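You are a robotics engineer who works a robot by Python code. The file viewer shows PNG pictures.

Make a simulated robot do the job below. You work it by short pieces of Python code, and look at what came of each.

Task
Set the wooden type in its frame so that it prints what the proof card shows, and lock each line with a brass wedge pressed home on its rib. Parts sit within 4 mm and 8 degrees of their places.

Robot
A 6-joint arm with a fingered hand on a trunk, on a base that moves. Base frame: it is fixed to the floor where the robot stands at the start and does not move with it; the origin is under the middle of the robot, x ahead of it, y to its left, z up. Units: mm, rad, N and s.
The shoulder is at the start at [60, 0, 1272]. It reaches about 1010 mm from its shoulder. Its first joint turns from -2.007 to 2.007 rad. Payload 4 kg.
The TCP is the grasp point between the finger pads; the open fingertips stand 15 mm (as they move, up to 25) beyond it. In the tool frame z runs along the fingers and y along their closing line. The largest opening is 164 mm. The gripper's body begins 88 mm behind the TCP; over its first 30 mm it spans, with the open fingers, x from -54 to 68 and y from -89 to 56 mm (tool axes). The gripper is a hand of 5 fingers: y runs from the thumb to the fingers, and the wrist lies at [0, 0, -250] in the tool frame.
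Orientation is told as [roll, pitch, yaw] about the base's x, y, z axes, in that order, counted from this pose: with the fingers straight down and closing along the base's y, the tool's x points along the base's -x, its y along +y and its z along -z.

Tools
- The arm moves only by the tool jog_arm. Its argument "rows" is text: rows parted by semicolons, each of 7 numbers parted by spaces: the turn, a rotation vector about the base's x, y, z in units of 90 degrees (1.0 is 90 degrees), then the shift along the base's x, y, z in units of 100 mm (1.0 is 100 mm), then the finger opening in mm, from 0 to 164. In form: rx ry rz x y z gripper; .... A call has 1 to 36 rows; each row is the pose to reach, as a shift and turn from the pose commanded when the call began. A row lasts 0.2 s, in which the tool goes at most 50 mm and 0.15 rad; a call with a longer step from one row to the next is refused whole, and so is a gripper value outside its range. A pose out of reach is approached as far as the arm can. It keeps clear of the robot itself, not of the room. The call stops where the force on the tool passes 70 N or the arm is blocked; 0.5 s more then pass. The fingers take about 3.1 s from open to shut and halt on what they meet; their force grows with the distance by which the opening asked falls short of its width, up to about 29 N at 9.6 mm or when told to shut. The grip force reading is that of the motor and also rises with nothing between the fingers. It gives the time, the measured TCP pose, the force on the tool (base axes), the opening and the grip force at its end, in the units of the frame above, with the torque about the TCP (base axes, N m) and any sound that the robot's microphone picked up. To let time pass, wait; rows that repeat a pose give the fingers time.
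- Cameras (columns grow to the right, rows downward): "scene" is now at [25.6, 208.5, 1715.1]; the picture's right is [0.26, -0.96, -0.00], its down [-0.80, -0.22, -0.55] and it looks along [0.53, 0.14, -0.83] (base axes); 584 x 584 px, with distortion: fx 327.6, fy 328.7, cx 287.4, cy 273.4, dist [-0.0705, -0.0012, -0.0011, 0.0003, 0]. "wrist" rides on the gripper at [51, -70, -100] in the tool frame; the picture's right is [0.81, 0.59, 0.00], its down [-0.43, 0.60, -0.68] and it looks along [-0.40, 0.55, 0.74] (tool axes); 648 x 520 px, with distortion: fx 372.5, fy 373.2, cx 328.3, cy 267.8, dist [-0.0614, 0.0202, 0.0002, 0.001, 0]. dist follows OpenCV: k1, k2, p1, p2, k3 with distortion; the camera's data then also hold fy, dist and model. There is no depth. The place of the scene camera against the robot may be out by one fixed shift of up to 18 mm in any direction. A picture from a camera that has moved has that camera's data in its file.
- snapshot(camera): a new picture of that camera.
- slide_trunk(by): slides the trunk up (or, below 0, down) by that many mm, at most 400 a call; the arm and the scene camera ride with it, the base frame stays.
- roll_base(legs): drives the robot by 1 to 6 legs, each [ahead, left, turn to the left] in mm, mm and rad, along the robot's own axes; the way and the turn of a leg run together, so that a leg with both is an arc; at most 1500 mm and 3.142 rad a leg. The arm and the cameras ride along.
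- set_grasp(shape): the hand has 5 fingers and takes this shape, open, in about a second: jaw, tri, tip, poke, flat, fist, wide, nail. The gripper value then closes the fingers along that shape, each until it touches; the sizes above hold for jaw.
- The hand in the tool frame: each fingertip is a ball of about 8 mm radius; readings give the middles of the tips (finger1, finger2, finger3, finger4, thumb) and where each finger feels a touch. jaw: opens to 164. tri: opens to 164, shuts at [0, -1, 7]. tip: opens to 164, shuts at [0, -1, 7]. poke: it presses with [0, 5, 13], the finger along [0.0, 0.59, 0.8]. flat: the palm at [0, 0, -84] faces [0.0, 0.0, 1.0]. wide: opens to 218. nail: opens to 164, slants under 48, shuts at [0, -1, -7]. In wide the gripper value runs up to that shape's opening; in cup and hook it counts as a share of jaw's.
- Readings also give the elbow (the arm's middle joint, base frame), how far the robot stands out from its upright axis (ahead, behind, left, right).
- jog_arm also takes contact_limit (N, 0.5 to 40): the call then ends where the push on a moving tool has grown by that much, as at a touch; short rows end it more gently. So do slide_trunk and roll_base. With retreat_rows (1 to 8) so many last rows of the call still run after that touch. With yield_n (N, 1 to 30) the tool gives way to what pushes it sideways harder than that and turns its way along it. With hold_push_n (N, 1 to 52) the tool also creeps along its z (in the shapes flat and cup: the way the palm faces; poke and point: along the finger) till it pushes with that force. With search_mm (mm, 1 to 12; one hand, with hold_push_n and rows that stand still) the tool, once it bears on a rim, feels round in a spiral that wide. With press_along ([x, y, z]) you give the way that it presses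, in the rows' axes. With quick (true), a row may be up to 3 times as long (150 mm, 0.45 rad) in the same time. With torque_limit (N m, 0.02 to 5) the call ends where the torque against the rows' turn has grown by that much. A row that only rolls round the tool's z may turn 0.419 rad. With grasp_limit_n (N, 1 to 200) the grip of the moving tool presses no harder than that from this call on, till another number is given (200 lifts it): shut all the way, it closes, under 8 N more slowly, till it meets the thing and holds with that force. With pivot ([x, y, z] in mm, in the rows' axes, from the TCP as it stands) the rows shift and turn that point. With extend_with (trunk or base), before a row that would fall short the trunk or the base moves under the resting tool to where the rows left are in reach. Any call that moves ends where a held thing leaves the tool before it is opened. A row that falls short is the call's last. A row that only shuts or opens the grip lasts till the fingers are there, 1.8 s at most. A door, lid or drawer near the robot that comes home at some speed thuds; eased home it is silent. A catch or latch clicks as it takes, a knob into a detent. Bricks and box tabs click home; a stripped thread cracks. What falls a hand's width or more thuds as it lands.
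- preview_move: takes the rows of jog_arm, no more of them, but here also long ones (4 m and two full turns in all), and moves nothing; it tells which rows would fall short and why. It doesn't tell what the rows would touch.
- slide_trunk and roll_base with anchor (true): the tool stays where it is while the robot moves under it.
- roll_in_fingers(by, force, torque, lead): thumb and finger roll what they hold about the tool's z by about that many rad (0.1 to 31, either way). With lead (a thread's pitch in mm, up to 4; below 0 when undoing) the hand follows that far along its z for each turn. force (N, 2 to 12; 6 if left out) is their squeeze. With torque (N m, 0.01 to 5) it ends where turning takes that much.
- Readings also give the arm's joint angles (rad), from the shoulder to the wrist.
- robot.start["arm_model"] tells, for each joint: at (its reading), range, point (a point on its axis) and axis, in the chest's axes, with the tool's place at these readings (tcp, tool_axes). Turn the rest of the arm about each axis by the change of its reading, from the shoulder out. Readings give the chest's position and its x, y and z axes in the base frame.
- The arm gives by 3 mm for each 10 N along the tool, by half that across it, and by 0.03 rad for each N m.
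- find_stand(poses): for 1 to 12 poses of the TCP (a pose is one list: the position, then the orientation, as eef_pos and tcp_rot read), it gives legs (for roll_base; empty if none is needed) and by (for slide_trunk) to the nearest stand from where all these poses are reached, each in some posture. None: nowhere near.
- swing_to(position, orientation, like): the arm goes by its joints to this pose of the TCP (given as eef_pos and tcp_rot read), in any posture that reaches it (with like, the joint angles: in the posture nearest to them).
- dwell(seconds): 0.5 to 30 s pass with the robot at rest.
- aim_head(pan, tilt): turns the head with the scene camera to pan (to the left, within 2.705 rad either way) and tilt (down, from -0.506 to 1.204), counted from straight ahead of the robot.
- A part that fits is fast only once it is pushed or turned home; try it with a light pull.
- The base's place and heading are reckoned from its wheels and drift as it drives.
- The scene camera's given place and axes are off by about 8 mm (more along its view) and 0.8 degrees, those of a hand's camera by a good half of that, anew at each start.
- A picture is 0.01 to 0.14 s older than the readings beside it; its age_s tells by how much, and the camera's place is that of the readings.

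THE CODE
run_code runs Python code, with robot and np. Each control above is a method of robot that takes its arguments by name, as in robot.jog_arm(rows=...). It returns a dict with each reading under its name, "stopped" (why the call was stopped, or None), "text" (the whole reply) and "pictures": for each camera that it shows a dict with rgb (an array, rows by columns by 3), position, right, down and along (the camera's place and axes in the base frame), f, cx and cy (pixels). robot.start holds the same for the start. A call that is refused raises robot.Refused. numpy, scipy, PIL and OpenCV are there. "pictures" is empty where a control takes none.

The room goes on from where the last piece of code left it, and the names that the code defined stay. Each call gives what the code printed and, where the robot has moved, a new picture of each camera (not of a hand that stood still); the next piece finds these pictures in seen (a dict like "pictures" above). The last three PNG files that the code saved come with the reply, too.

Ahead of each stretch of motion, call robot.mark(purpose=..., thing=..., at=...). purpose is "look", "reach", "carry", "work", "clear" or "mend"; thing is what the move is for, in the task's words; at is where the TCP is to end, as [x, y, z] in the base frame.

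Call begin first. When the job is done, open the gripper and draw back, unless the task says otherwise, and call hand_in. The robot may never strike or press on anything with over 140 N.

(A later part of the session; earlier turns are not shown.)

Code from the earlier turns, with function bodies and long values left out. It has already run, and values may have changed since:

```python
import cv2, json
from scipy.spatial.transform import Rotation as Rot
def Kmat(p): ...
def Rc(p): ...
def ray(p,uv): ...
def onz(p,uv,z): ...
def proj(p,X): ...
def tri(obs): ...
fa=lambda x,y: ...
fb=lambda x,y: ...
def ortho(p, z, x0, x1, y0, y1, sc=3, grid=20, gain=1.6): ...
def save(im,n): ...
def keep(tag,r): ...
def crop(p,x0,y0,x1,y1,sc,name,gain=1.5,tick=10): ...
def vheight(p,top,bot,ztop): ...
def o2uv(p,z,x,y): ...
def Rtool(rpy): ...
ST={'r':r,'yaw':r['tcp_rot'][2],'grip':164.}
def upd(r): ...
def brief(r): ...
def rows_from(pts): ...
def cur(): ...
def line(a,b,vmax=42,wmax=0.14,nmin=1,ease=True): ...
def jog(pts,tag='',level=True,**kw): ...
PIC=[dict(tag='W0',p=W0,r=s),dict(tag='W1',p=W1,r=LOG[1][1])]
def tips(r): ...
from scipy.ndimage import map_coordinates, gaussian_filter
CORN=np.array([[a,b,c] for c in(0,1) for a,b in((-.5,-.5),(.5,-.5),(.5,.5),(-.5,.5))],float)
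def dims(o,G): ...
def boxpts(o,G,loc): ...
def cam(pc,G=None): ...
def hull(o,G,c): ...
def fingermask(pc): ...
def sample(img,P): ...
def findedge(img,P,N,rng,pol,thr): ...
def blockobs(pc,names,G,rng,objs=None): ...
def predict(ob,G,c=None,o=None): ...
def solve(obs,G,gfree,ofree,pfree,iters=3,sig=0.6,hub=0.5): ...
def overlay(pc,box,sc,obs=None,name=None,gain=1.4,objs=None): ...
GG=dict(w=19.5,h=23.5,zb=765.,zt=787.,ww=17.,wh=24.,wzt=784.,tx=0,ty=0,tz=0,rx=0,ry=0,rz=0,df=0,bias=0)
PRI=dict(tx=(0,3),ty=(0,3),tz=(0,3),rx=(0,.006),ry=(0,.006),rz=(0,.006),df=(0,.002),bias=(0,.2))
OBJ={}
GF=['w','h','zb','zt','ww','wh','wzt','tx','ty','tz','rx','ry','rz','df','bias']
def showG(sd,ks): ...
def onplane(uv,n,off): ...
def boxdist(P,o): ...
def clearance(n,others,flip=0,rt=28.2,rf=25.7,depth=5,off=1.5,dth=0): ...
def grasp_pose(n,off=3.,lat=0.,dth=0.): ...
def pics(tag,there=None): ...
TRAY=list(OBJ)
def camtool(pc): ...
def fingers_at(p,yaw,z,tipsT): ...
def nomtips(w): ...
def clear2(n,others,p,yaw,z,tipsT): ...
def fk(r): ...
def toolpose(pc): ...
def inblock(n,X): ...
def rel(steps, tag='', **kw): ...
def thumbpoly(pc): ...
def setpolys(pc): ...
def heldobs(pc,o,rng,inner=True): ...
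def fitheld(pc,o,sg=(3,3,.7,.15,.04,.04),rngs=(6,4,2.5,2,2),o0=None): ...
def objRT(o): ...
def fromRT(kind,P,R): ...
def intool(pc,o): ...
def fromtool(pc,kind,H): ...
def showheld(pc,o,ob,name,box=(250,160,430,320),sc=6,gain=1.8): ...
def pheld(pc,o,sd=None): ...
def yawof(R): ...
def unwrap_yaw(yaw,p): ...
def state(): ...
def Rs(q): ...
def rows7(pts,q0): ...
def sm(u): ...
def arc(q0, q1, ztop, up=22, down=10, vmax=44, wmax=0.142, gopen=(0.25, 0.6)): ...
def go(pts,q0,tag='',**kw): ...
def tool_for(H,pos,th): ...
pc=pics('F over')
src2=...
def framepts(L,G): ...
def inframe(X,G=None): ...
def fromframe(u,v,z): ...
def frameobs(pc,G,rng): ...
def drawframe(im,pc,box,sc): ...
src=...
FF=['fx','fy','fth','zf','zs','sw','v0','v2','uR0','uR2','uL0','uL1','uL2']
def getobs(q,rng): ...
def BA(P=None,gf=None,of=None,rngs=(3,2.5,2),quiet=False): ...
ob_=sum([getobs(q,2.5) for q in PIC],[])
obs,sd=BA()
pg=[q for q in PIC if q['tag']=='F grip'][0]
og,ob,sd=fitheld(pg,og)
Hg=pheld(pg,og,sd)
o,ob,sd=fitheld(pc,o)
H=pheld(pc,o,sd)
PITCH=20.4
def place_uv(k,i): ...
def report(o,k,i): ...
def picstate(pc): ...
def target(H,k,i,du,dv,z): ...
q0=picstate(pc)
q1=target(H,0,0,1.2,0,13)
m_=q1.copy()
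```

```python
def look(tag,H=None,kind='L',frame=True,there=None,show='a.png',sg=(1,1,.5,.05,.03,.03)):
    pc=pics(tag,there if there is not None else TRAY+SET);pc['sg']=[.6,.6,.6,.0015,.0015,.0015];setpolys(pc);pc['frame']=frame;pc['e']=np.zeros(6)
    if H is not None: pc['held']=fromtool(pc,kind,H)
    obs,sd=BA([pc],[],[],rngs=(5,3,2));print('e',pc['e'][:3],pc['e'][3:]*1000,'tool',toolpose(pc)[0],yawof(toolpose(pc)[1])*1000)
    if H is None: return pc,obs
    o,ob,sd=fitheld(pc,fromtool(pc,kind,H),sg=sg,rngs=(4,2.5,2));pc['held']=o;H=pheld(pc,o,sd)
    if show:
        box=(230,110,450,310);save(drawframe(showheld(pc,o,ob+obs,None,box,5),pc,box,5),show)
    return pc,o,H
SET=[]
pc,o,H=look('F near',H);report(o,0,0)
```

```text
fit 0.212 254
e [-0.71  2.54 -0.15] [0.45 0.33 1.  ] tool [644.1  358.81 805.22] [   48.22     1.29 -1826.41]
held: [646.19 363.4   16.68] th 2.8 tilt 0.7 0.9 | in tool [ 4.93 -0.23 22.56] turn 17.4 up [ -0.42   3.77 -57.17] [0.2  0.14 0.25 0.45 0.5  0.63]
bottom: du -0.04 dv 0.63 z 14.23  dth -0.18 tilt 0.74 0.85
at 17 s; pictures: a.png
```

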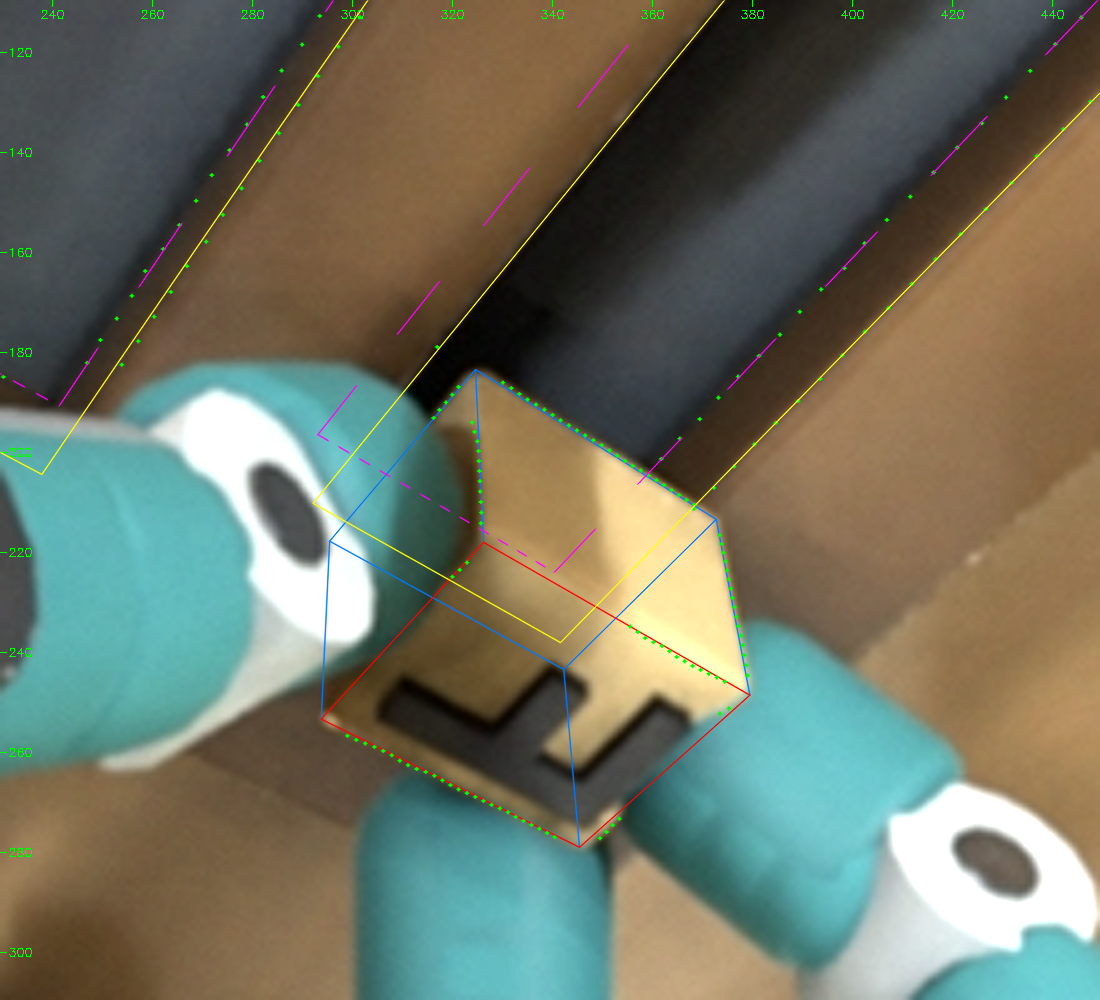

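```python
r=rel([(-.7,1.1,-1.5,0,0),(-.7,1.1,-6,0,0),(-.7,1.0,-12.5,0,0)],'F in',contact_limit=3)
```

```text
t 18.5 pos [644.2, 359.0, 794.9] rot [0.049, 0.0, -1.827] F [-1.3, 0.7, 0.8] w 21.3 gf 10.0 stop stopped in row 3: the force on the tool changed by as much as was asked; the commanded pose now lies on the row's line, as far along as the tool got
    touch: [-, [8.6, 11.5, 6.2], [-2.1, 10.3, 5.6], -, [1.1, -12.5, 7.5]]
    joints allow a turn about the tool's z of: [2.443, -3.491]
    stopped in row 3: the force on the tool changed by as much as was asked; the commanded pose now lies on the row's line, as far along as the tool got
   tips [[9.7, 13.4, 5.7], [-8.8, 12.8, 5.5], [0.4, -17.1, 4.7]]
at 19 s; pictures: scene, wrist
```

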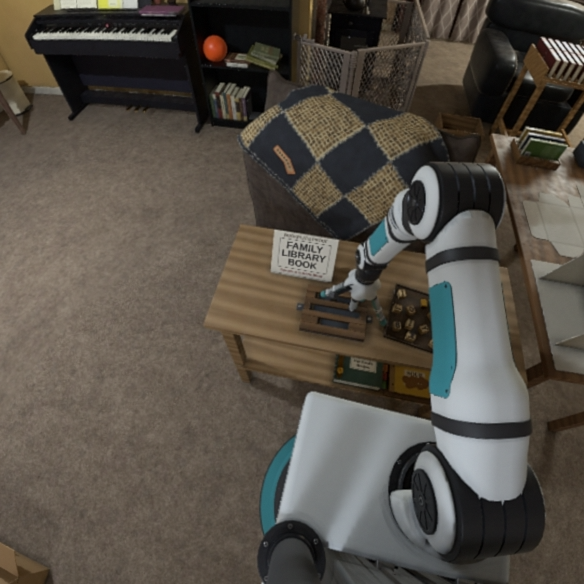

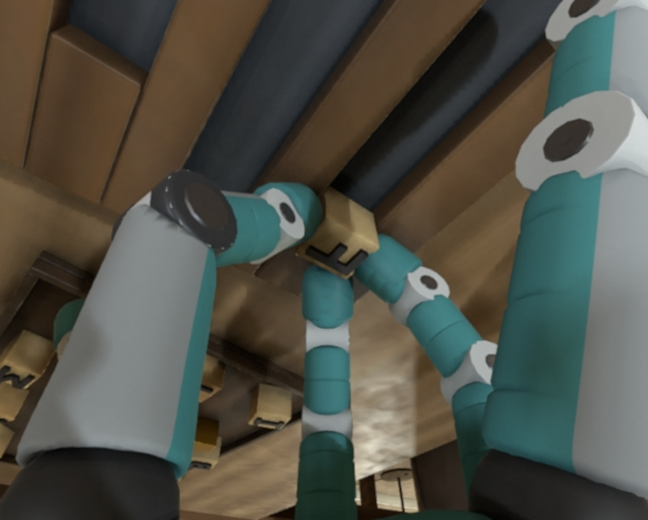

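```python
pc,o,H=look('F in',H);report(o,0,0)
```

```text
fit 0.198 224
e [-1.35  0.43 -0.14] [0.27 0.43 0.97] tool [643.18 360.73 794.63] [   48.84     2.15 -1825.86]
held: [645.13 365.29   6.15] th 2.5 tilt 0.3 0.6 | in tool [ 4.86 -0.36 22.5 ] turn 17.1 up [ -0.03   3.5  -57.19] [0.28 0.15 0.32 0.47 0.64 0.7 ]
bottom: du 1.90 dv -0.32 z 3.70  dth -0.45 tilt 0.32 0.64
at 19 s; pictures: a.png
```

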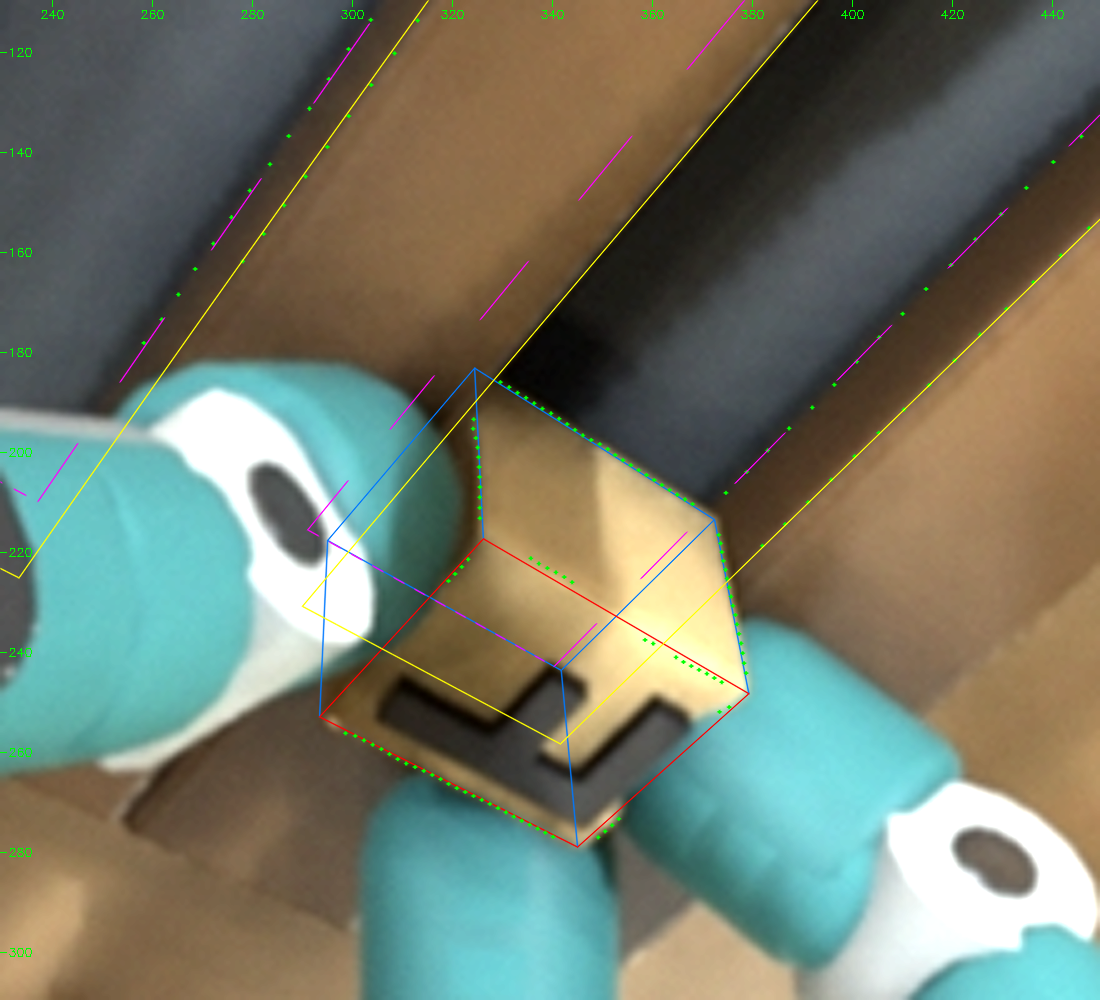

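```python
r=rel([(0.1,-1.4,0,0,0),(0.1,-1.4,0,0,0)],'F slide')
robot.mark(purpose='clear',thing='type F',at=[644,359,825])
r=rel([(0,0,0,0,30)],'F open');print(r['fingertips'])
r=rel([(0,0,8,0,30),(0,0,28,0,30)],'F up');print(r['fingertips'])
```

```text
t 19.0 pos [643.7, 356.9, 795.3] rot [0.049, 0.002, -1.827] F [-1.6, -0.2, 0.6] w 21.3 gf 10.3 stop None
    touch: [-, [9.0, 11.7, 5.9], [-2.1, 11.0, 6.4], -, [0.6, -13.2, 6.3]]
    joints allow a turn about the tool's z of: [2.443, -3.491]
   tips [[10.5, 14.9, 6.5], [-8.8, 12.8, 5.5], [0.1, -16.7, 5.4]]
t 20.5 pos [644.0, 356.9, 795.2] rot [0.049, 0.0, -1.827] F [0.9, -0.6, 0.5] w 32.2 gf 0.1 stop None
    mean force: [-0.28, 0.14, 0.73]
    touch: [-, -, -, -, [-1.4, -23.9, 14.1]]
    joints allow a turn about the tool's z of: [2.443, -3.491]
   tips [[14.5, 18.3, 5.6], [-10.7, 17.1, 5.8], [-0.3, -23.0, 5.5]]
[[98.2, -31.5, 0.0], [14.5, 18.3, 5.6], [-10.7, 17.1, 5.8], [-99.7, -33.2, -0.3], [-0.3, -23.0, 5.5]]
t 21.4 pos [644.7, 360.1, 822.1] rot [0.049, 0.001, -1.828] F [0.2, -0.4, 0.5] w 31.0 gf 0.0 stop None
    joints allow a turn about the tool's z of: [2.443, -3.491]
   tips [[13.0, 18.0, 5.6], [-13.9, 17.8, 6.0], [0.2, -22.6, 6.0]]
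[[107.5, -35.7, -6.1], [13.0, 18.0, 5.6], [-13.9, 17.8, 6.0], [-104.7, -34.1, -4.4], [0.2, -22.6, 6.0]]
at 21 s; pictures: scene, wrist
```

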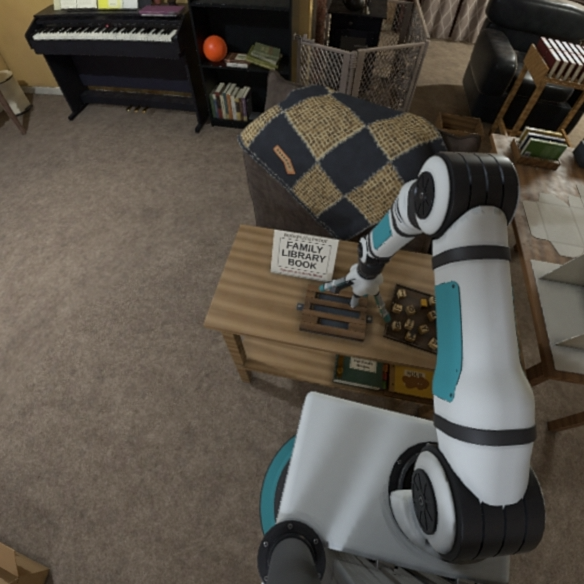

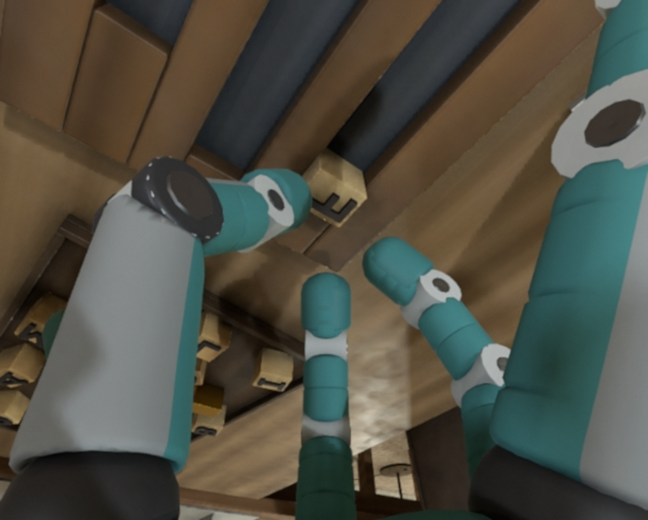

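```python
for q in PIC[1:]: q['sg']=[.8,.8,.8,.0015,.0015,.0015]
_look=look
import inspect
def look(tag,H=None,kind='L',frame=True,there=None,show='a.png',sg=(1,1,.5,.05,.03,.03)):
    pc=pics(tag,there if there is not None else TRAY+SET);pc['sg']=[.8,.8,.8,.0015,.0015,.0015];setpolys(pc);pc['frame']=frame;pc['e']=np.zeros(6)
    pc['e'][:3]=.5*(np.array(pc['r']['eef_pos'])-toolpose(pc)[0]);pc['e0']=pc['e'].copy();pc['sg'][:3]=[.6]*3
    if H is not None: pc['held']=fromtool(pc,kind,H)
    obs,sd=BA([pc],[],[],rngs=(5,3,2),quiet=True);print('e',pc['e'][:3],pc['e'][3:]*1000,'tool',toolpose(pc)[0],yawof(toolpose(pc)[1])*1000,'sd',np.array([sd[('p',id(pc),j)] for j in range(3)]))
    pc['obs']=obs
    if H is None: return pc,obs
    o,ob,sd=fitheld(pc,fromtool(pc,kind,H),sg=sg,rngs=(4,2.5,2));pc['held']=o;H=pheld(pc,o,sd)
    if show:
        box=(230,110,450,310);save(drawframe(showheld(pc,o,ob+obs,None,box,5),pc,box,5),show)
    return pc,o,H
src=src.replace("b[i]-=pc['e'][j]/sg[j]**2","b[i]-=(pc['e'][j]-pc.get('e0',np.zeros(6))[j])/sg[j]**2")
src=src.replace("    return G['ww'],G['wh'],G['zb'],G['wzt']","    return G['ww'],G['wh'],G['zb'],G['wzt']").replace("dz=o.get('dz',0)\n    u=","dz=G['zs']-G['zb'] if o.get('set') else o.get('dz',0)\n    u=")
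exec(src)
for q in PIC[1:]:
    e=q['e'].copy();q['e']=np.zeros(6);q['e0']=np.r_[.5*(np.array(q['r']['eef_pos'])-toolpose(q)[0]),0,0,0];q['e']=e;q['sg']=[.6,.6,.6,.0015,.0015,.0015]
# set letters: masks only, measured on their own
def getobs(q,rng):
    ob=blockobs(q,[n for n in q['there'] if not OBJ[n].get('set')],GG,rng)
    if q.get('frame'): ob+=frameobs(q,GG,rng)
    return ob
def putset(name,k,i,kind='L',du=0):
    u,v=place_uv(k,i);p=fromframe(u+du,v,0);OBJ[name]=dict(kind=kind,x=p[0],y=p[1],th=GG['fth'],set=True,k=k,i=i);SET.append(name)
putset('sF',0,0,du=.5)
pc,obs=look('F up')
PRI['zf']=(780.8,.5)
def bigBA(rngs=(3,2.5,2),P=None):
    obs,sd=BA(P,None,[n for n in OBJ if not OBJ[n].get('set')],rngs);showG(sd,GF);showG(sd,FF);print('fth',np.degrees(GG['fth']));return obs,sd
obs,sd=bigBA()
for q in PIC: print(q['tag'],q['e'][:3]-q.get('e0',np.zeros(6))[:3],q['e'][3:]*1000)
_heldobs=heldobs
def heldobs(pc,o,rng,inner=True):
    out=[];c=cam(pc);cp=c['position']
    Hs=[]
    for n in pc['there']:
        m=OBJ[n]
        if m.get('set') and np.hypot(m['x']-o['x'],m['y']-o['y'])>8 and np.hypot(m['x']-o['x'],m['y']-o['y'])<60:
            near=np.hypot(m['x']-cp[0],m['y']-cp[1])<np.hypot(o['x']-cp[0],o['y']-cp[1]);Hs.append((hull(m,GG,c),near))
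    for b in _heldobs(pc,o,rng,inner):
        X=boxpts(o,GG,b['L']);ok=np.ones(len(X),bool);f=inframe([o['x'],o['y'],0])
        if f[0]>-15:
            Y=inframe(X+(cp-X)*((GG['zf']+.3-X[:,2:3])/(cp[2]-X[:,2:3])));vc=min([GG['v0'],0,GG['v2']],key=lambda v:abs(v-f[1]))
            ok&=(X[:,2]>GG['zf']+.3)|(np.abs(Y[:,1]-vc)<GG['sw']/2-1.2)
        for h,near in Hs:
            if near: ok&=np.array([cv2.pointPolygonTest(h,(float(a_),float(b_)),True)<-2 for a_,b_ in b['Q']])
        if ok.any(): out.append(dict(b,L=b['L'][ok],N=b['N'][ok],Q=b['Q'][ok]))
    return out
def measure_set(pc,n,show='a.png'):
    m=OBJ[n];o=dict(kind=m['kind'],x=m['x'],y=m['y'],th=m['th'],dz=GG['zs']-GG['zb'])
    o,ob,sd=fitheld(pc,o,sg=(2,1,.3,.03,.01,.01),rngs=(5,3,2));report(o,m['k'],m['i']);m.update(x=o['x'],y=o['y'],th=o['th'])
    if show: box=(230,110,450,310);save(drawframe(showheld(pc,o,ob,None,box,5),pc,box,5),show)
    return o
measure_set(pc,'sF');
```

```text
e [-0.85  0.47  0.24] [0.71 0.16 0.98] tool [643.65 360.09 822.68] [   50.46     3.32 -1825.75] sd [0.05 0.08 0.1 ]
fit 0.172 3279
{'w': ((19.47), (0.09)), 'h': ((23.62), (0.09)), 'zb': ((768.46), (0.55)), 'zt': ((788.91), (0.54)), 'ww': ((15.93), (0.14)), 'wh': ((23.92), (0.15)), 'wzt': ((788.98), (0.56)), 'tx': ((0.68), (0.94)), 'ty': ((0.98), (0.5)), 'tz': ((-1.74), (0.8)), 'rx': ((-0.0041), (0.0009)), 'ry': ((-0.004), (0.0024)), 'rz': ((0.002), (0.0025)), 'df': ((0.0003), (0.0013)), 'bias': ((0.22), (0.04))}
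{'fx': ((602.56), (0.68)), 'fy': ((339.8), (0.55)), 'fth': ((0.05), (0.0)), 'zf': ((780.73), (0.49)), 'zs': ((770.88), (0.5)), 'sw': ((25.2), (0.07)), 'v0': ((44.39), (0.12)), 'v2': ((-44.15), (0.12)), 'uR0': ((10.1), (0.46)), 'uR2': ((30.69), (0.11)), 'uL0': ((150.99), (1.35)), 'uL1': ((161.28), (1.34)), 'uL2': ((130.77), (1.83))}
fth 2.91450303273653
W0 [-2.11 -6.2   0.02] [-0.81 -0.05 -0.19]
W1 [-0.1  -0.21 -0.3 ] [0.12 0.84 0.6 ]
W2 [0.32 0.48 0.24] [ 0.26  0.35 -0.21]
F hover [-0.48 -0.02 -0.01] [0.29 0.49 0.09]
F low [ 0.27 -0.45 -0.32] [-0.62 -0.1  -0.16]
F grip [-0.11  0.25 -0.33] [ 0.35 -0.65 -1.56]
F over [0.48 0.3  0.47] [-0.5  -0.17  0.19]
F near [-0.18  0.53  0.02] [-0.07  0.36  0.38]
F in [-0.2   0.01 -0.12] [-0.1   0.21  0.45]
F up [ 0.03 -0.81  0.45] [0.27 0.13 0.43]
bottom: du 0.63 dv -0.61 z 0.15  dth 0.33 tilt 0.26 0.12
at 21 s; pictures: a.png
```

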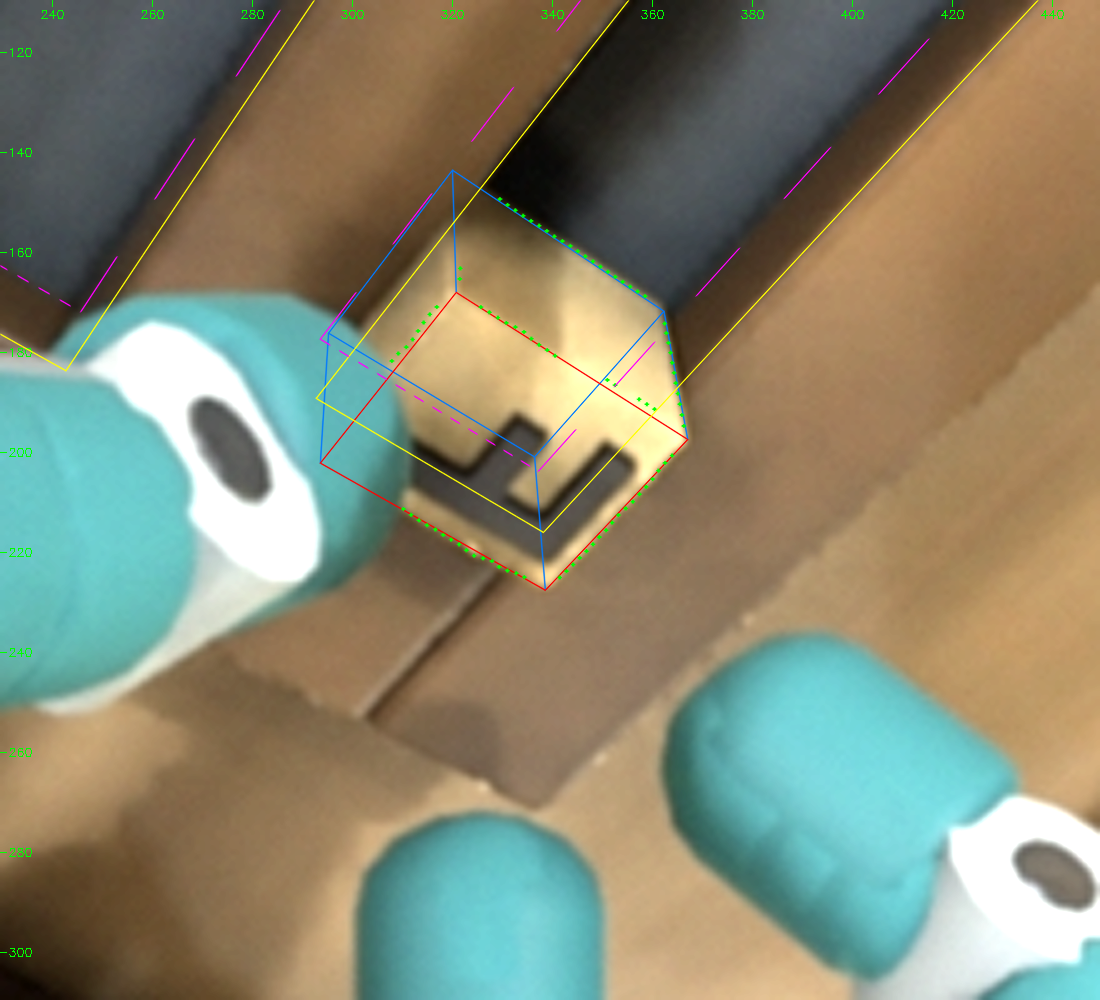

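```python
import itertools
DEPTH=4.0
def outer_pts(p,yaw,z):
    R=Rtool([0,0,yaw]);P=[]
    for sg_ in(1,-1):
        for tp in([108,-35,-6.5],[103,-33.5,-2.5],[98,-31.5,0]):
            tp=np.array(tp,float)*[sg_,1,1];rd=np.r_[tp[:2]/np.linalg.norm(tp[:2]),0]
            for t in(0,.3,.6): P.append(tp+t*(-rd*16+[0,0,-20]))
    return np.r_[p,z]+np.array(P)@R.T
def nomtips(w):
    r_=w/2+7.5;return [[108,-35,-6.5],[r_*.588,r_*.809,6],[-r_*.588,r_*.809,6],[-108,-35,-6.5],[0,-r_,6]]
def evalgrasp(n,dth,off,lat,w,flip=0,depth=DEPTH):
    o=OBJ[n];sgn=-1 if flip else 1
    p,yaw,q7=grasp_pose(n,off*sgn,lat*sgn,np.radians(dth)+flip*np.pi);z=GG['zt']-depth+6
    F=fingers_at(p,yaw,z,nomtips(w));P=np.vstack([F[i] for i in(1,2,4)]);O=outer_pts(p,yaw,z)
    own=boxdist(np.array([F[i][0] for i in(1,2,4)]),o)-8
    near=[m for m in TRAY if m!=n]
    d=np.array([boxdist(P,OBJ[m]).min()-8.3 if np.hypot(OBJ[m]['x']-p[0],OBJ[m]['y']-p[1])<75 else 30 for m in near]+[30])
    e=np.array([boxdist(O,OBJ[m]).min()-8.3 if 70<np.hypot(OBJ[m]['x']-p[0],OBJ[m]['y']-p[1])<145 else 30 for m in near]+[30])
    return dict(n=n,dth=dth,off=off,lat=lat,w=w,flip=flip,own=own,d=dict(zip(near+['-'],d)),e=dict(zip(near+['-'],e)),q7=q7,p=p,yaw=yaw)
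def lat0(n,dth,w):
    # middle between the three tips' margins
    best=None
    for off in np.arange(-3,3.1,.5):
        for lat in np.arange(-3,6.1,.5):
            p,yaw,q7=grasp_pose(n,off,lat,np.radians(dth));T=np.r_[p,GG['zt']+2]+np.array(nomtips(w))[[1,2,4]]@Rtool([0,0,yaw]).T
            own=boxdist(T,OBJ[n])-8;sc=-np.std(own)-.02*abs(lat-2)
            if best is None or sc>best[0]: best=(sc,off,lat,own)
    return best
CEN={}
for kind,n in(('L','A2'),('W','W1')):
    for dth in(8,13,18,23,28):
        b=lat0(n,dth,32);CEN[kind,dth]=b[1:3];print(kind,dth,b[1:])
OPT={n:[evalgrasp(n,dth,*CEN[OBJ[n]['kind'],dth],32) for dth in(8,13,18,23,28)] for n in TRAY}
for n in TRAY:
    print(n,' | '.join('%d: %s ; %s'%(g['dth'],','.join('%s %.1f'%(m,v) for m,v in g['d'].items() if v<1.5),','.join('%s %.0f'%(m,v) for m,v in g['e'].items() if v<1)) for g in OPT[n]),'q7 %.2f'%OPT[n][2]['q7'])
```

```text
L 8 (np.float64(1.0), np.float64(1.5), array([2.13, 1.94, 2.46]))
L 13 (np.float64(0.5), np.float64(1.5), array([2.36, 2.32, 2.59]))
L 18 (np.float64(0.0), np.float64(1.0), array([2.48, 2.54, 2.54]))
L 23 (np.float64(-0.5), np.float64(0.0), array([2.41, 2.59, 2.32]))
L 28 (np.float64(-1.0), np.float64(-1.0), array([2.39, 2.46, 2.2 ]))
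W 8 (np.float64(1.0), np.float64(0.0), array([2.26, 2.26, 2.31]))
W 13 (np.float64(0.5), np.float64(0.0), array([2.54, 2.25, 2.44]))
W 18 (np.float64(0.0), np.float64(-1.0), array([2.22, 2.39, 2.39]))
W 23 (np.float64(-0.5), np.float64(-1.5), array([2.68, 2.44, 2.53]))
W 28 (np.float64(-0.5), np.float64(-2.5), array([2.66, 2.81, 2.83]))
I1 8:  ; B1 -8 | 13:  ; B1 -4 | 18:  ;  | 23:  ;  | 28:  ;  q7 -0.59
B1 8:  ; O1 -6 | 13:  ; O1 -6 | 18:  ; I2 0 | 23:  ; I2 -2 | 28:  ; I2 0 q7 -0.75
Y1 8: O2 -3.2,W2 -8.0 ; W1 1 | 13: O2 -3.3,W2 -8.0 ; W1 0 | 18: O2 -2.7,W2 -8.0 ;  | 23: O2 -1.9,W2 -8.0 ;  | 28: O2 -0.7,W2 -7.8 ;  q7 2.23
L1 8:  ; Y1 -5 | 13: K 0.6 ; Y1 -5 | 18: K -0.4 ; Y1 -2 | 23: K -0.4 ; Y1 -1 | 28: K 1.1 ; O2 -2 q7 -0.16
L2 8:  ;  | 13:  ;  | 18:  ;  | 23: O1 1.0 ;  | 28: O1 0.2 ;  q7 1.32
O1 8: L2 -6.1 ;  | 13: L2 -6.3 ; B1 -4 | 18: L2 -5.7 ; B1 -6 | 23: L2 -5.3 ; B1 -8 | 28: L2 -4.6 ; B1 -7 q7 -0.97
A1 8: O2 -3.2,W1 -1.0 ;  | 13: O2 -3.7,W1 -1.3 ; I2 -0,B2 -1 | 18: O2 -3.5,W1 -0.5 ; I2 -4,B2 0 | 23: O2 -2.9,W1 1.1 ; I2 -5 | 28: O2 -1.9 ; I2 -0,M 1 q7 2.05
O2 8: Y1 -2.2,R1 -2.3 ; I2 1,Y2 -4 | 13: Y1 -3.1,R1 -0.4 ; Y2 -6 | 18: Y1 -3.8 ; Y2 -8 | 23: Y1 -4.0 ; L1 1,Y2 -3 | 28: Y1 -3.5 ; L1 -7 q7 -0.70
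K 8:  ;  | 13:  ;  | 18:  ;  | 23:  ;  | 28:  ;  q7 -2.16
R1 8:  ; Y1 -8 | 13:  ; Y1 -4 | 18:  ; Y1 -1 | 23:  ;  | 28:  ;  q7 -2.13
I2 8: M -5.1 ;  | 13: M -5.0 ;  | 18: M -4.9 ;  | 23: M -4.5 ; R1 1 | 28: M -4.0 ; R1 -8 q7 -0.24
Y2 8:  ; L2 -8 | 13:  ; L2 -8 | 18: M 0.8 ; L2 -8 | 23: M 0.4 ;  | 28: M 1.5 ;  q7 0.54
B2 8:  ; Y2 -3 | 13:  ; Y2 -4 | 18:  ; Y2 -1 | 23:  ; Y2 1 | 28:  ;  q7 -0.51
M 8: Y2 0.4 ; O1 -2 | 13: Y2 0.9 ; L2 -5 | 18:  ; L2 -8 | 23:  ; L2 -8 | 28:  ; L2 -8 q7 1.35
A2 8:  ; A1 -3 | 13:  ; A1 -8 | 18:  ; A1 -8 | 23:  ; A1 -6 | 28:  ;  q7 1.46
W1 8:  ; L2 -5,W2 -2 | 13: A1 0.4 ; Y1 -2,W2 -4 | 18: A1 -1.5 ; Y1 -1,W2 -4 | 23: A1 -2.3 ; Y1 0,B2 0,W2 -0 | 28: A1 -2.8 ; B2 -1 q7 -0.56
W2 8: Y1 -3.2 ;  | 13: Y1 -4.4 ;  | 18: Y1 -5.0 ;  | 23: Y1 -5.4 ;  | 28: Y1 -6.3 ;  q7 -2.08
W3 8:  ;  | 13:  ;  | 18:  ;  | 23:  ;  | 28:  ; Y1 -3 q7 -2.35
R2 8:  ;  | 13:  ;  | 18:  ;  | 23:  ;  | 28:  ;  q7 -1.47
at 21 s; pictures: none, as the robot has not moved
```

```python
def pick_target(n,dth,off,lat,z,w,flip=0,tilt=(0,0)):
    p,yaw,q7=grasp_pose(n,off,lat,np.radians(dth)+flip*np.pi)
    e=(Rot.from_rotvec([tilt[0],tilt[1],0])*Rot.from_euler('z',yaw)).as_euler('xyz')
    return np.r_[p,z,e[0],e[1],yaw,w]
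ZG=GG['zt']-DEPTH+6
G_=dict(n='A2',dth=27,off=-.8,lat=0,w=33)
q0=picstate(pc);q1=pick_target(G_['n'],G_['dth'],G_['off'],G_['lat'],ZG+19,G_['w'])
pts=arc(q0,q1,835,gopen=(.0,.001));print(len(pts),q1,np.array(pts)[[0,1,-4,-3,-2,-1]])
robot.mark(purpose='reach',thing='type A',at=[round(q1[0]),round(q1[1]),round(ZG)])
m_=q1.copy();m_[2]+=8
pts=arc(q0,m_,835,gopen=(.0,.001))+[q1]
r=go(pts,q0,'A2 hover')
```

```text
11 [563.26 107.82 809.91   0.     0.    -3.16  33.  ] [[638.85 341.2  834.86   0.05   0.    -1.92  33.  ]
 [630.91 316.71 835.     0.04   0.    -2.05  33.  ]
 [583.32 169.75 835.     0.01   0.    -2.83  33.  ]
 [575.39 145.26 835.     0.01   0.    -2.96  33.  ]
 [567.45 120.77 831.04   0.     0.    -3.09  33.  ]
 [563.26 107.82 809.91   0.     0.    -3.16  33.  ]]
t 24.0 pos [563.8, 104.1, 807.4] rot [0.002, -0.007, 3.119] F [-0.3, -0.1, 0.2] w 34.6 gf 0.0 stop None
    joints allow a turn about the tool's z of: [1.745, -4.363]
   aim [563.26 107.82 809.91] [    0.       0.   -3162.85] tips [[110.3, -35.0, -7.7], [14.6, 19.7, 5.6], [-14.1, 19.8, 6.3], [0.1, -23.7, 5.6]]
at 24 s; pictures: scene, wrist
```

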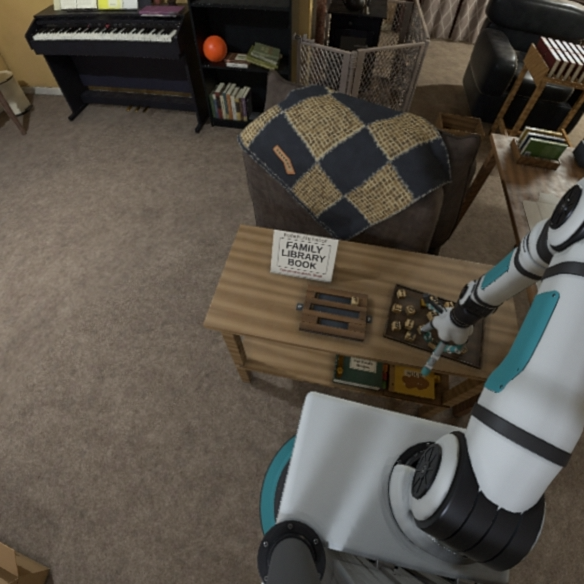

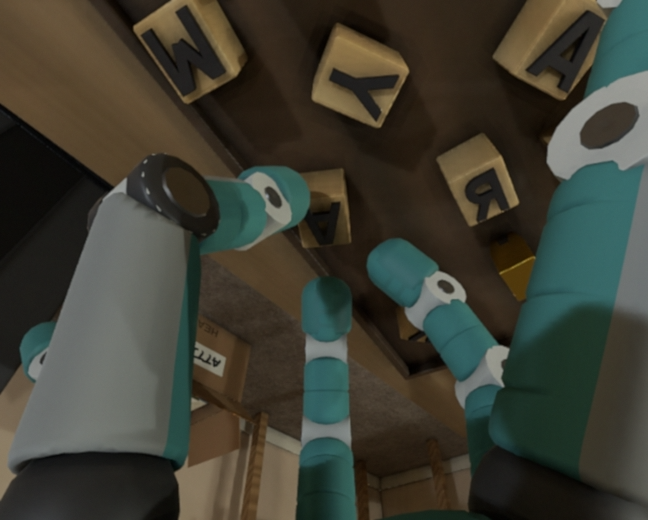

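```python
pc,obs=look('A2 hover',frame=False)
obs,sd=bigBA()
print(pc['e'][:3]-pc['e0'][:3],pc['e'][3:]*1000)
overlay(pc,(110,0,648,380),2,obs,name='a.png')
def tipsinblock(pc,n):
    P,R=toolpose(pc);T=P+np.array(pc['r']['fingertips'])@R.T;B=inblock(n,T[[1,2,4]]);T2=T[[1,2,4]].copy();T2[:,2]=GG['zt']-4
    print('tips in block',B.ravel(),'margins',boxdist(T2,OBJ[n])-8)
tipsinblock(pc,'A2');print(OBJ['A2'],np.degrees(OBJ['A2']['th']))
```

```text
e [-0.67  0.7  -0.71] [-1.35  0.04 -1.76] tool [563.2  105.75 807.42] [   3.     -4.21 3116.67] sd [0.04 0.04 0.08]
fit 0.173 3521
{'w': ((19.66), (0.06)), 'h': ((23.7), (0.06)), 'zb': ((768.4), (0.54)), 'zt': ((788.82), (0.54)), 'ww': ((16.0), (0.13)), 'wh': ((24.08), (0.14)), 'wzt': ((788.54), (0.55)), 'tx': ((-0.21), (0.48)), 'ty': ((0.79), (0.43)), 'tz': ((-1.73), (0.6)), 'rx': ((-0.0041), (0.0008)), 'ry': ((-0.0062), (0.0014)), 'rz': ((0.0037), (0.0014)), 'df': ((0.0004), (0.0012)), 'bias': ((0.17), (0.03))}
{'fx': ((602.1), (0.41)), 'fy': ((339.46), (0.38)), 'fth': ((0.05), (0.0)), 'zf': ((780.73), (0.49)), 'zs': ((770.91), (0.5)), 'sw': ((25.16), (0.06)), 'v0': ((44.35), (0.09)), 'v2': ((-44.12), (0.09)), 'uR0': ((10.11), (0.45)), 'uR2': ((30.66), (0.1)), 'uL0': ((150.65), (1.31)), 'uL1': ((160.93), (1.3)), 'uL2': ((130.43), (1.6))}
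fth 3.0817975024702955
[-0.09  0.14 -0.54] [-1.75  0.23 -0.29]
tips in block [ 23.47  12.38  12.81  -2.04  25.55  12.23  -9.22 -19.64  12.72] margins [ 5.65  5.7  -0.2 ]
{'kind': 'L', 'x': np.float64(563.1232162885324), 'y': np.float64(106.72401957010172), 'th': np.float64(-2.0674038171497244)} -118.45351327191537
at 24 s; pictures: a.png
```

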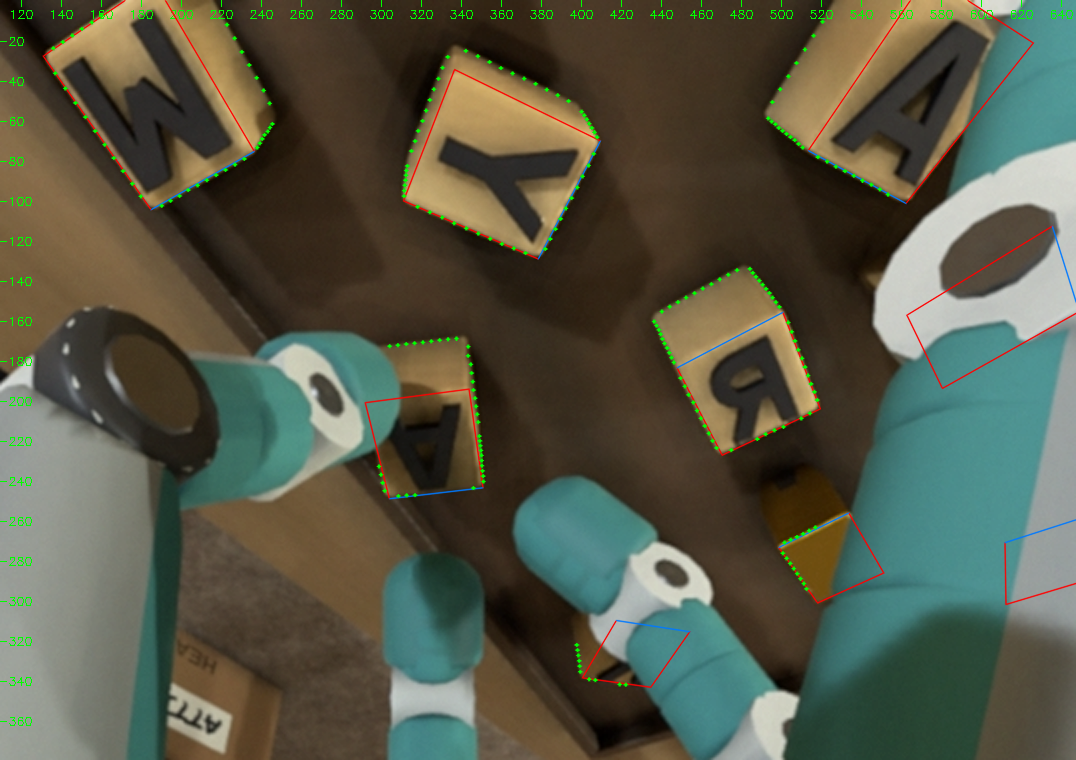

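```python
OUT=([108,-35,-6.5],[105,-34,-4],[102,-33,-2])
def gpose(n,dth,off,lat,depth=DEPTH,tl=0,flip=0,w=32):
    o=OBJ[n];v=np.array([np.cos(o['th']),np.sin(o['th']),0]);u=np.array([-v[1],v[0],0])
    R=Rot.from_rotvec(v*np.radians(tl)).as_matrix()@Rtool([0,0,o['th']+np.radians(dth)+flip*np.pi-np.pi/2])
    C=np.array([o['x'],o['y'],GG['zt']-depth])+off*v+lat*u;P=C-R@[0,0,6.];e=yawof(R)
    return np.r_[P,e[0],e[1],unwrap_yaw(e[2],P),w]
def geval(n,q,others=None,tipsT=None):
    R=Rtool(q[3:6]);T=np.array(tipsT if tipsT is not None else nomtips(q[6]),float);P=[];O=[]
    for i in(1,2,4):
        tp=T[i];rd=np.r_[tp[:2]/np.linalg.norm(tp[:2]),0];P.append(tp+np.linspace(0,1,6)[:,None]*(rd*14+[0,0,-22]))
    for sg_ in(1,-1):
        for tp in OUT:
            tp=np.array(tp,float)*[sg_,1,1];rd=np.r_[tp[:2]/np.linalg.norm(tp[:2]),0]
            for t in(0,.3,.6): O.append(tp+t*(-rd*16+[0,0,-20]))
    P=q[:3]+np.vstack(P)@R.T;O=q[:3]+np.array(O)@R.T
    oth=[m for m in (TRAY+SET if others is None else others) if m!=n]
    d={m:round(float(boxdist(P+[0,0,0]-[0,0,(GG['zs']-GG['zb'])*OBJ[m].get('set',0)],OBJ[m]).min()-8.3),1) for m in oth}
    e={m:round(float(boxdist(O-[0,0,(GG['zs']-GG['zb'])*OBJ[m].get('set',0)],OBJ[m]).min()-8.3),1) for m in oth}
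    own=boxdist(P[[0,6,12]],OBJ[n])-8 if n else None
    return own,{m:v for m,v in d.items() if v<2},{m:v for m,v in e.items() if v<2},round(float(O[:9,2].min()-8),1),round(float(O[9:,2].min()-8),1)
for dth in(17,20,22):
    for tl in(0,2,3.5):
        print(dth,tl,geval('A2',gpose('A2',dth,0,2,tl=tl)))
print(ST['r']['fingertips'])
```

```text
17 0 (array([3.18, 2.37, 2.63]), {}, {'A1': -5.4}, 784.8, 784.8)
17 2 (array([3.17, 2.37, 2.63]), {}, {'A1': -2.9}, 787.9, 781.1)
17 3.5 (array([3.15, 2.37, 2.63]), {}, {'A1': -0.7}, 790.2, 778.3)
20 0 (array([3.73, 2.74, 2.23]), {}, {'A1': -3.5}, 784.8, 784.8)
20 2 (array([3.72, 2.74, 2.23]), {}, {'A1': -1.8}, 787.8, 781.1)
20 3.5 (array([3.69, 2.74, 2.23]), {}, {'A1': -0.1}, 790.0, 778.3)
22 0 (array([4.12, 2.96, 1.94]), {}, {'A1': -2.3}, 784.8, 784.8)
22 2 (array([4.11, 2.96, 1.94]), {}, {'A1': -1.0}, 787.7, 781.1)
22 3.5 (array([4.08, 2.96, 1.94]), {}, {'A1': 0.5}, 789.8, 778.3)
[[110.3, -35.0, -7.7], [14.6, 19.7, 5.6], [-14.1, 19.8, 6.3], [-109.8, -35.8, -9.9], [0.1, -23.7, 5.6]]
at 24 s; pictures: none, as the robot has not moved
```

```python
def descend_grip(pc,q1,tag,limit=5):
    q0=picstate(pc);q1=q1.copy();q1[6]=q0[6]
    a1=q1.copy();a1[2]=min(q0[2],max(q0[2]-3,q1[2]+15));a2=q1.copy();a2[2]=q1[2]+7
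    pts=[a1,a2,q1]
    if np.linalg.norm((a1-q0)[3:6])>.14: pts=[(q0+a1)/2]+pts
    r=go(pts,q0,tag+' down',contact_limit=4)
    if r['stopped']: return r
    r=robot.jog_arm(rows='0 0 0 0 0 0 0',grasp_limit_n=limit);ST['grip']=0;ST['r']=r;keep(tag+' grip',r);brief(r);print('   tips',r['fingertips']);return r
r=descend_grip(pc,gpose('A2',21,0,2,tl=2.5),'A2')
```

```text
t 25.2 pos [564.3, 106.6, 791.7] rot [0.018, 0.046, 3.015] F [-0.1, 0.3, 0.1] w 34.6 gf 0.1 stop None
    joints allow a turn about the tool's z of: [1.571, -4.538]
   aim [564.65 105.9  790.81] [   15.65    40.73 -3271.36] tips [[110.3, -35.0, -7.7], [14.6, 19.7, 5.6], [-14.1, 19.8, 6.3], [0.1, -23.7, 5.6]]
t 26.3 pos [564.1, 106.6, 791.9] rot [0.018, 0.046, 3.015] F [0.4, 0.0, 0.3] w 22.1 gf 4.7 stop None
    mean force: [0.17, -0.09, 0.2]
    touch: [-, [4.5, 11.5, 6.0], [-9.2, 10.7, 5.6], -, [-2.3, -12.9, 5.1]]
    joints allow a turn about the tool's z of: [1.571, -4.538]
   tips [[108.3, -35.1, -8.3], [10.8, 14.0, 6.3], [-12.2, 16.5, 5.5], [-108.6, -35.4, -7.1], [-0.3, -17.6, 7.3]]
at 26 s; pictures: scene, wrist
```

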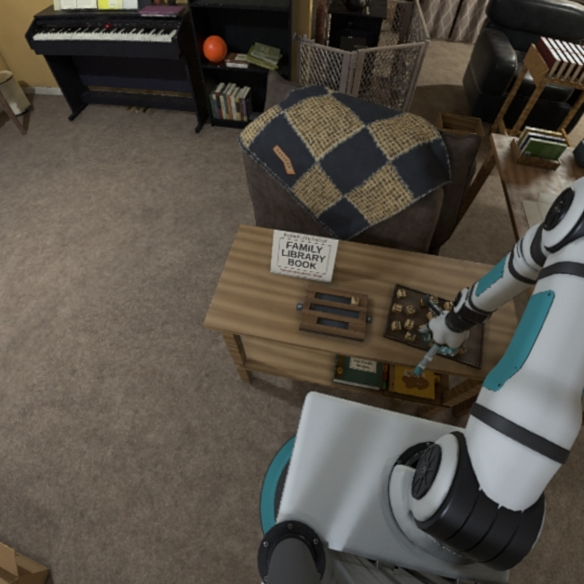

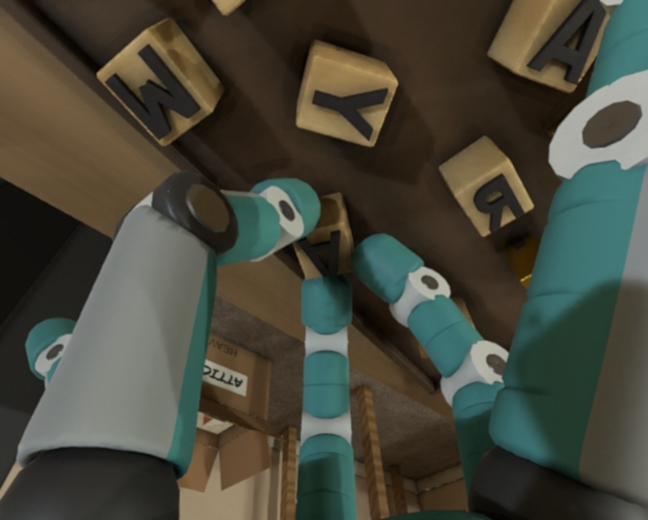

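```python
def gripped(n):
    if n in TRAY: TRAY.remove(n)
    pc,obs=look(n+' grip',frame=False);o=dict(OBJ[n])
    o,ob,sd=fitheld(pc,o,sg=(3,3,.4,.15,.025,.025),rngs=(8,6,4,2.5,2));H=pheld(pc,o,sd);showheld(pc,o,ob,'a.png',gain=2.2);pc['held']=o
    P,R=toolpose(pc);p,r_=objRT(o);print('tips (v,u,z)',((P+np.array(pc['r']['fingertips'])@R.T-p)@r_)[[1,2,4]].ravel(),'moved',o['x']-OBJ[n]['x'],o['y']-OBJ[n]['y'],np.degrees(o['th']-OBJ[n]['th']))
    return pc,o,H
pc,o,H=gripped('A2')
```

```text
e [ 0.57 -1.54 -0.48] [-1.23 -0.09 -1.43] tool [564.15 106.84 792.49] [  18.21   48.15 3016.11] sd [0.03 0.03 0.08]
held: [562.8  105.95  -0.27] th -119.8 tilt -1.1 -2.2 | in tool [-2.4   0.61 24.29] turn -22.6 up [  0.48   0.19 -57.3 ] [0.16 0.22 0.3  0.46 0.58 0.47]
tips (v,u,z) [  7.3   17.16  18.15  18.44  -3.12  18.76 -17.62  -5.2   16.95] moved -0.3251389146607835 -0.7716232393029685 -1.325054122829718
at 26 s; pictures: a.png
```

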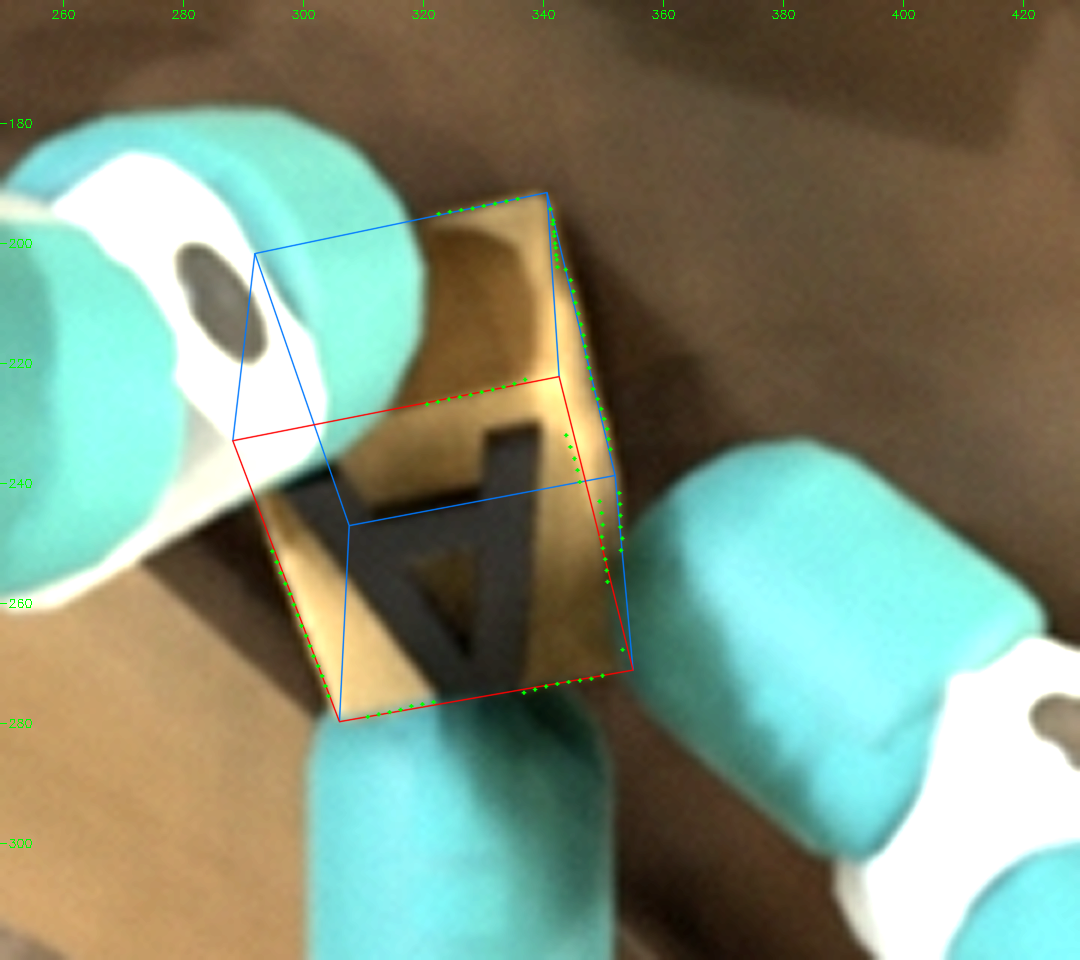

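```python
def carry(pc,H,k,i,name,du=4.5,z=16,ztop=838):
    q0=picstate(pc);q1=target(H,k,i,du,0,z);qa=target(H,k,i,du+.5,0,32)
    qf=target(H,k,i,0,0,2);robot.mark(purpose='carry',thing=name,at=[round(x) for x in qf[:3]])
    first=q0.copy();first[2]+=8;sec=q0.copy();sec[2]+=26
    mid=(qa+q1)/2;mid[2]-=1.5
    pts=[first,sec]+arc(sec,qa,max(ztop,qa[2]+8))+[mid,q1]
    return go(pts,q0,name+' over')
r=carry(pc,H,0,1,'type A, second in the first line')
```

```text
t 30.7 pos [643.5, 391.3, 811.1] rot [-0.002, 0.003, -1.125] F [0.0, 0.3, 0.1] w 21.8 gf 4.6 stop None
    touch: [-, [4.1, 11.6, 5.7], [-9.9, 11.7, 5.8], -, [-2.8, -11.8, 5.7]]
    joints allow a turn about the tool's z of: [3.142, -2.793]
   aim [642.39 388.67 811.22] [    3.33     8.35 -1123.18] tips [[92.6, -30.0, 3.3], [9.7, 14.4, 5.1], [-12.2, 16.5, 5.5], [-0.2, -18.4, 6.3]]
at 31 s; pictures: scene, wrist
```

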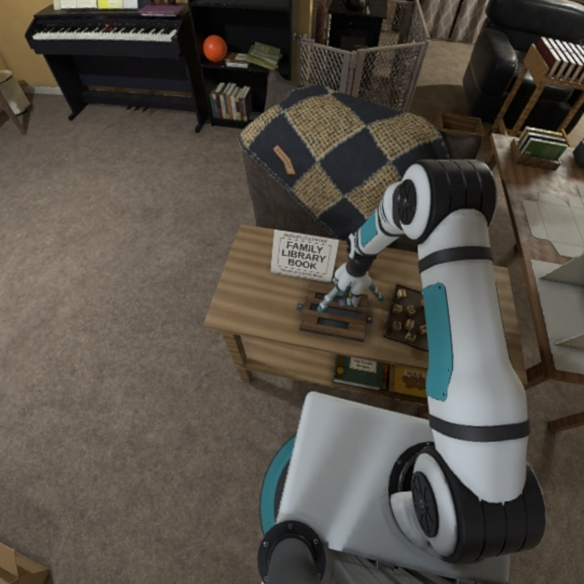

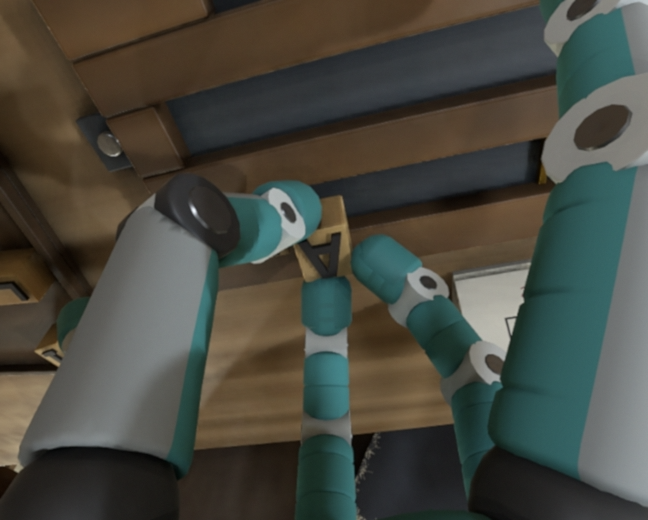

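```python
pc,o,H=look('A over',H);d=report(o,0,1)
```

```text
e [-0.45  1.42  0.73] [-1.84  0.51  0.57] tool [643.32 391.35 811.57] [   -3.54     4.51 -1125.36] sd [0.05 0.13 0.13]
held: [645.84 389.14  18.92] th -0.1 tilt -1.1 -0.4 | in tool [-3.19  1.41 24.23] turn -25.6 up [  1.46  -0.1  -57.28] [0.27 0.07 0.34 0.5  0.39 0.85]
bottom: du 6.55 dv 2.00 z 16.41  dth -3.21 tilt -1.13 -0.42
at 31 s; pictures: a.png
```

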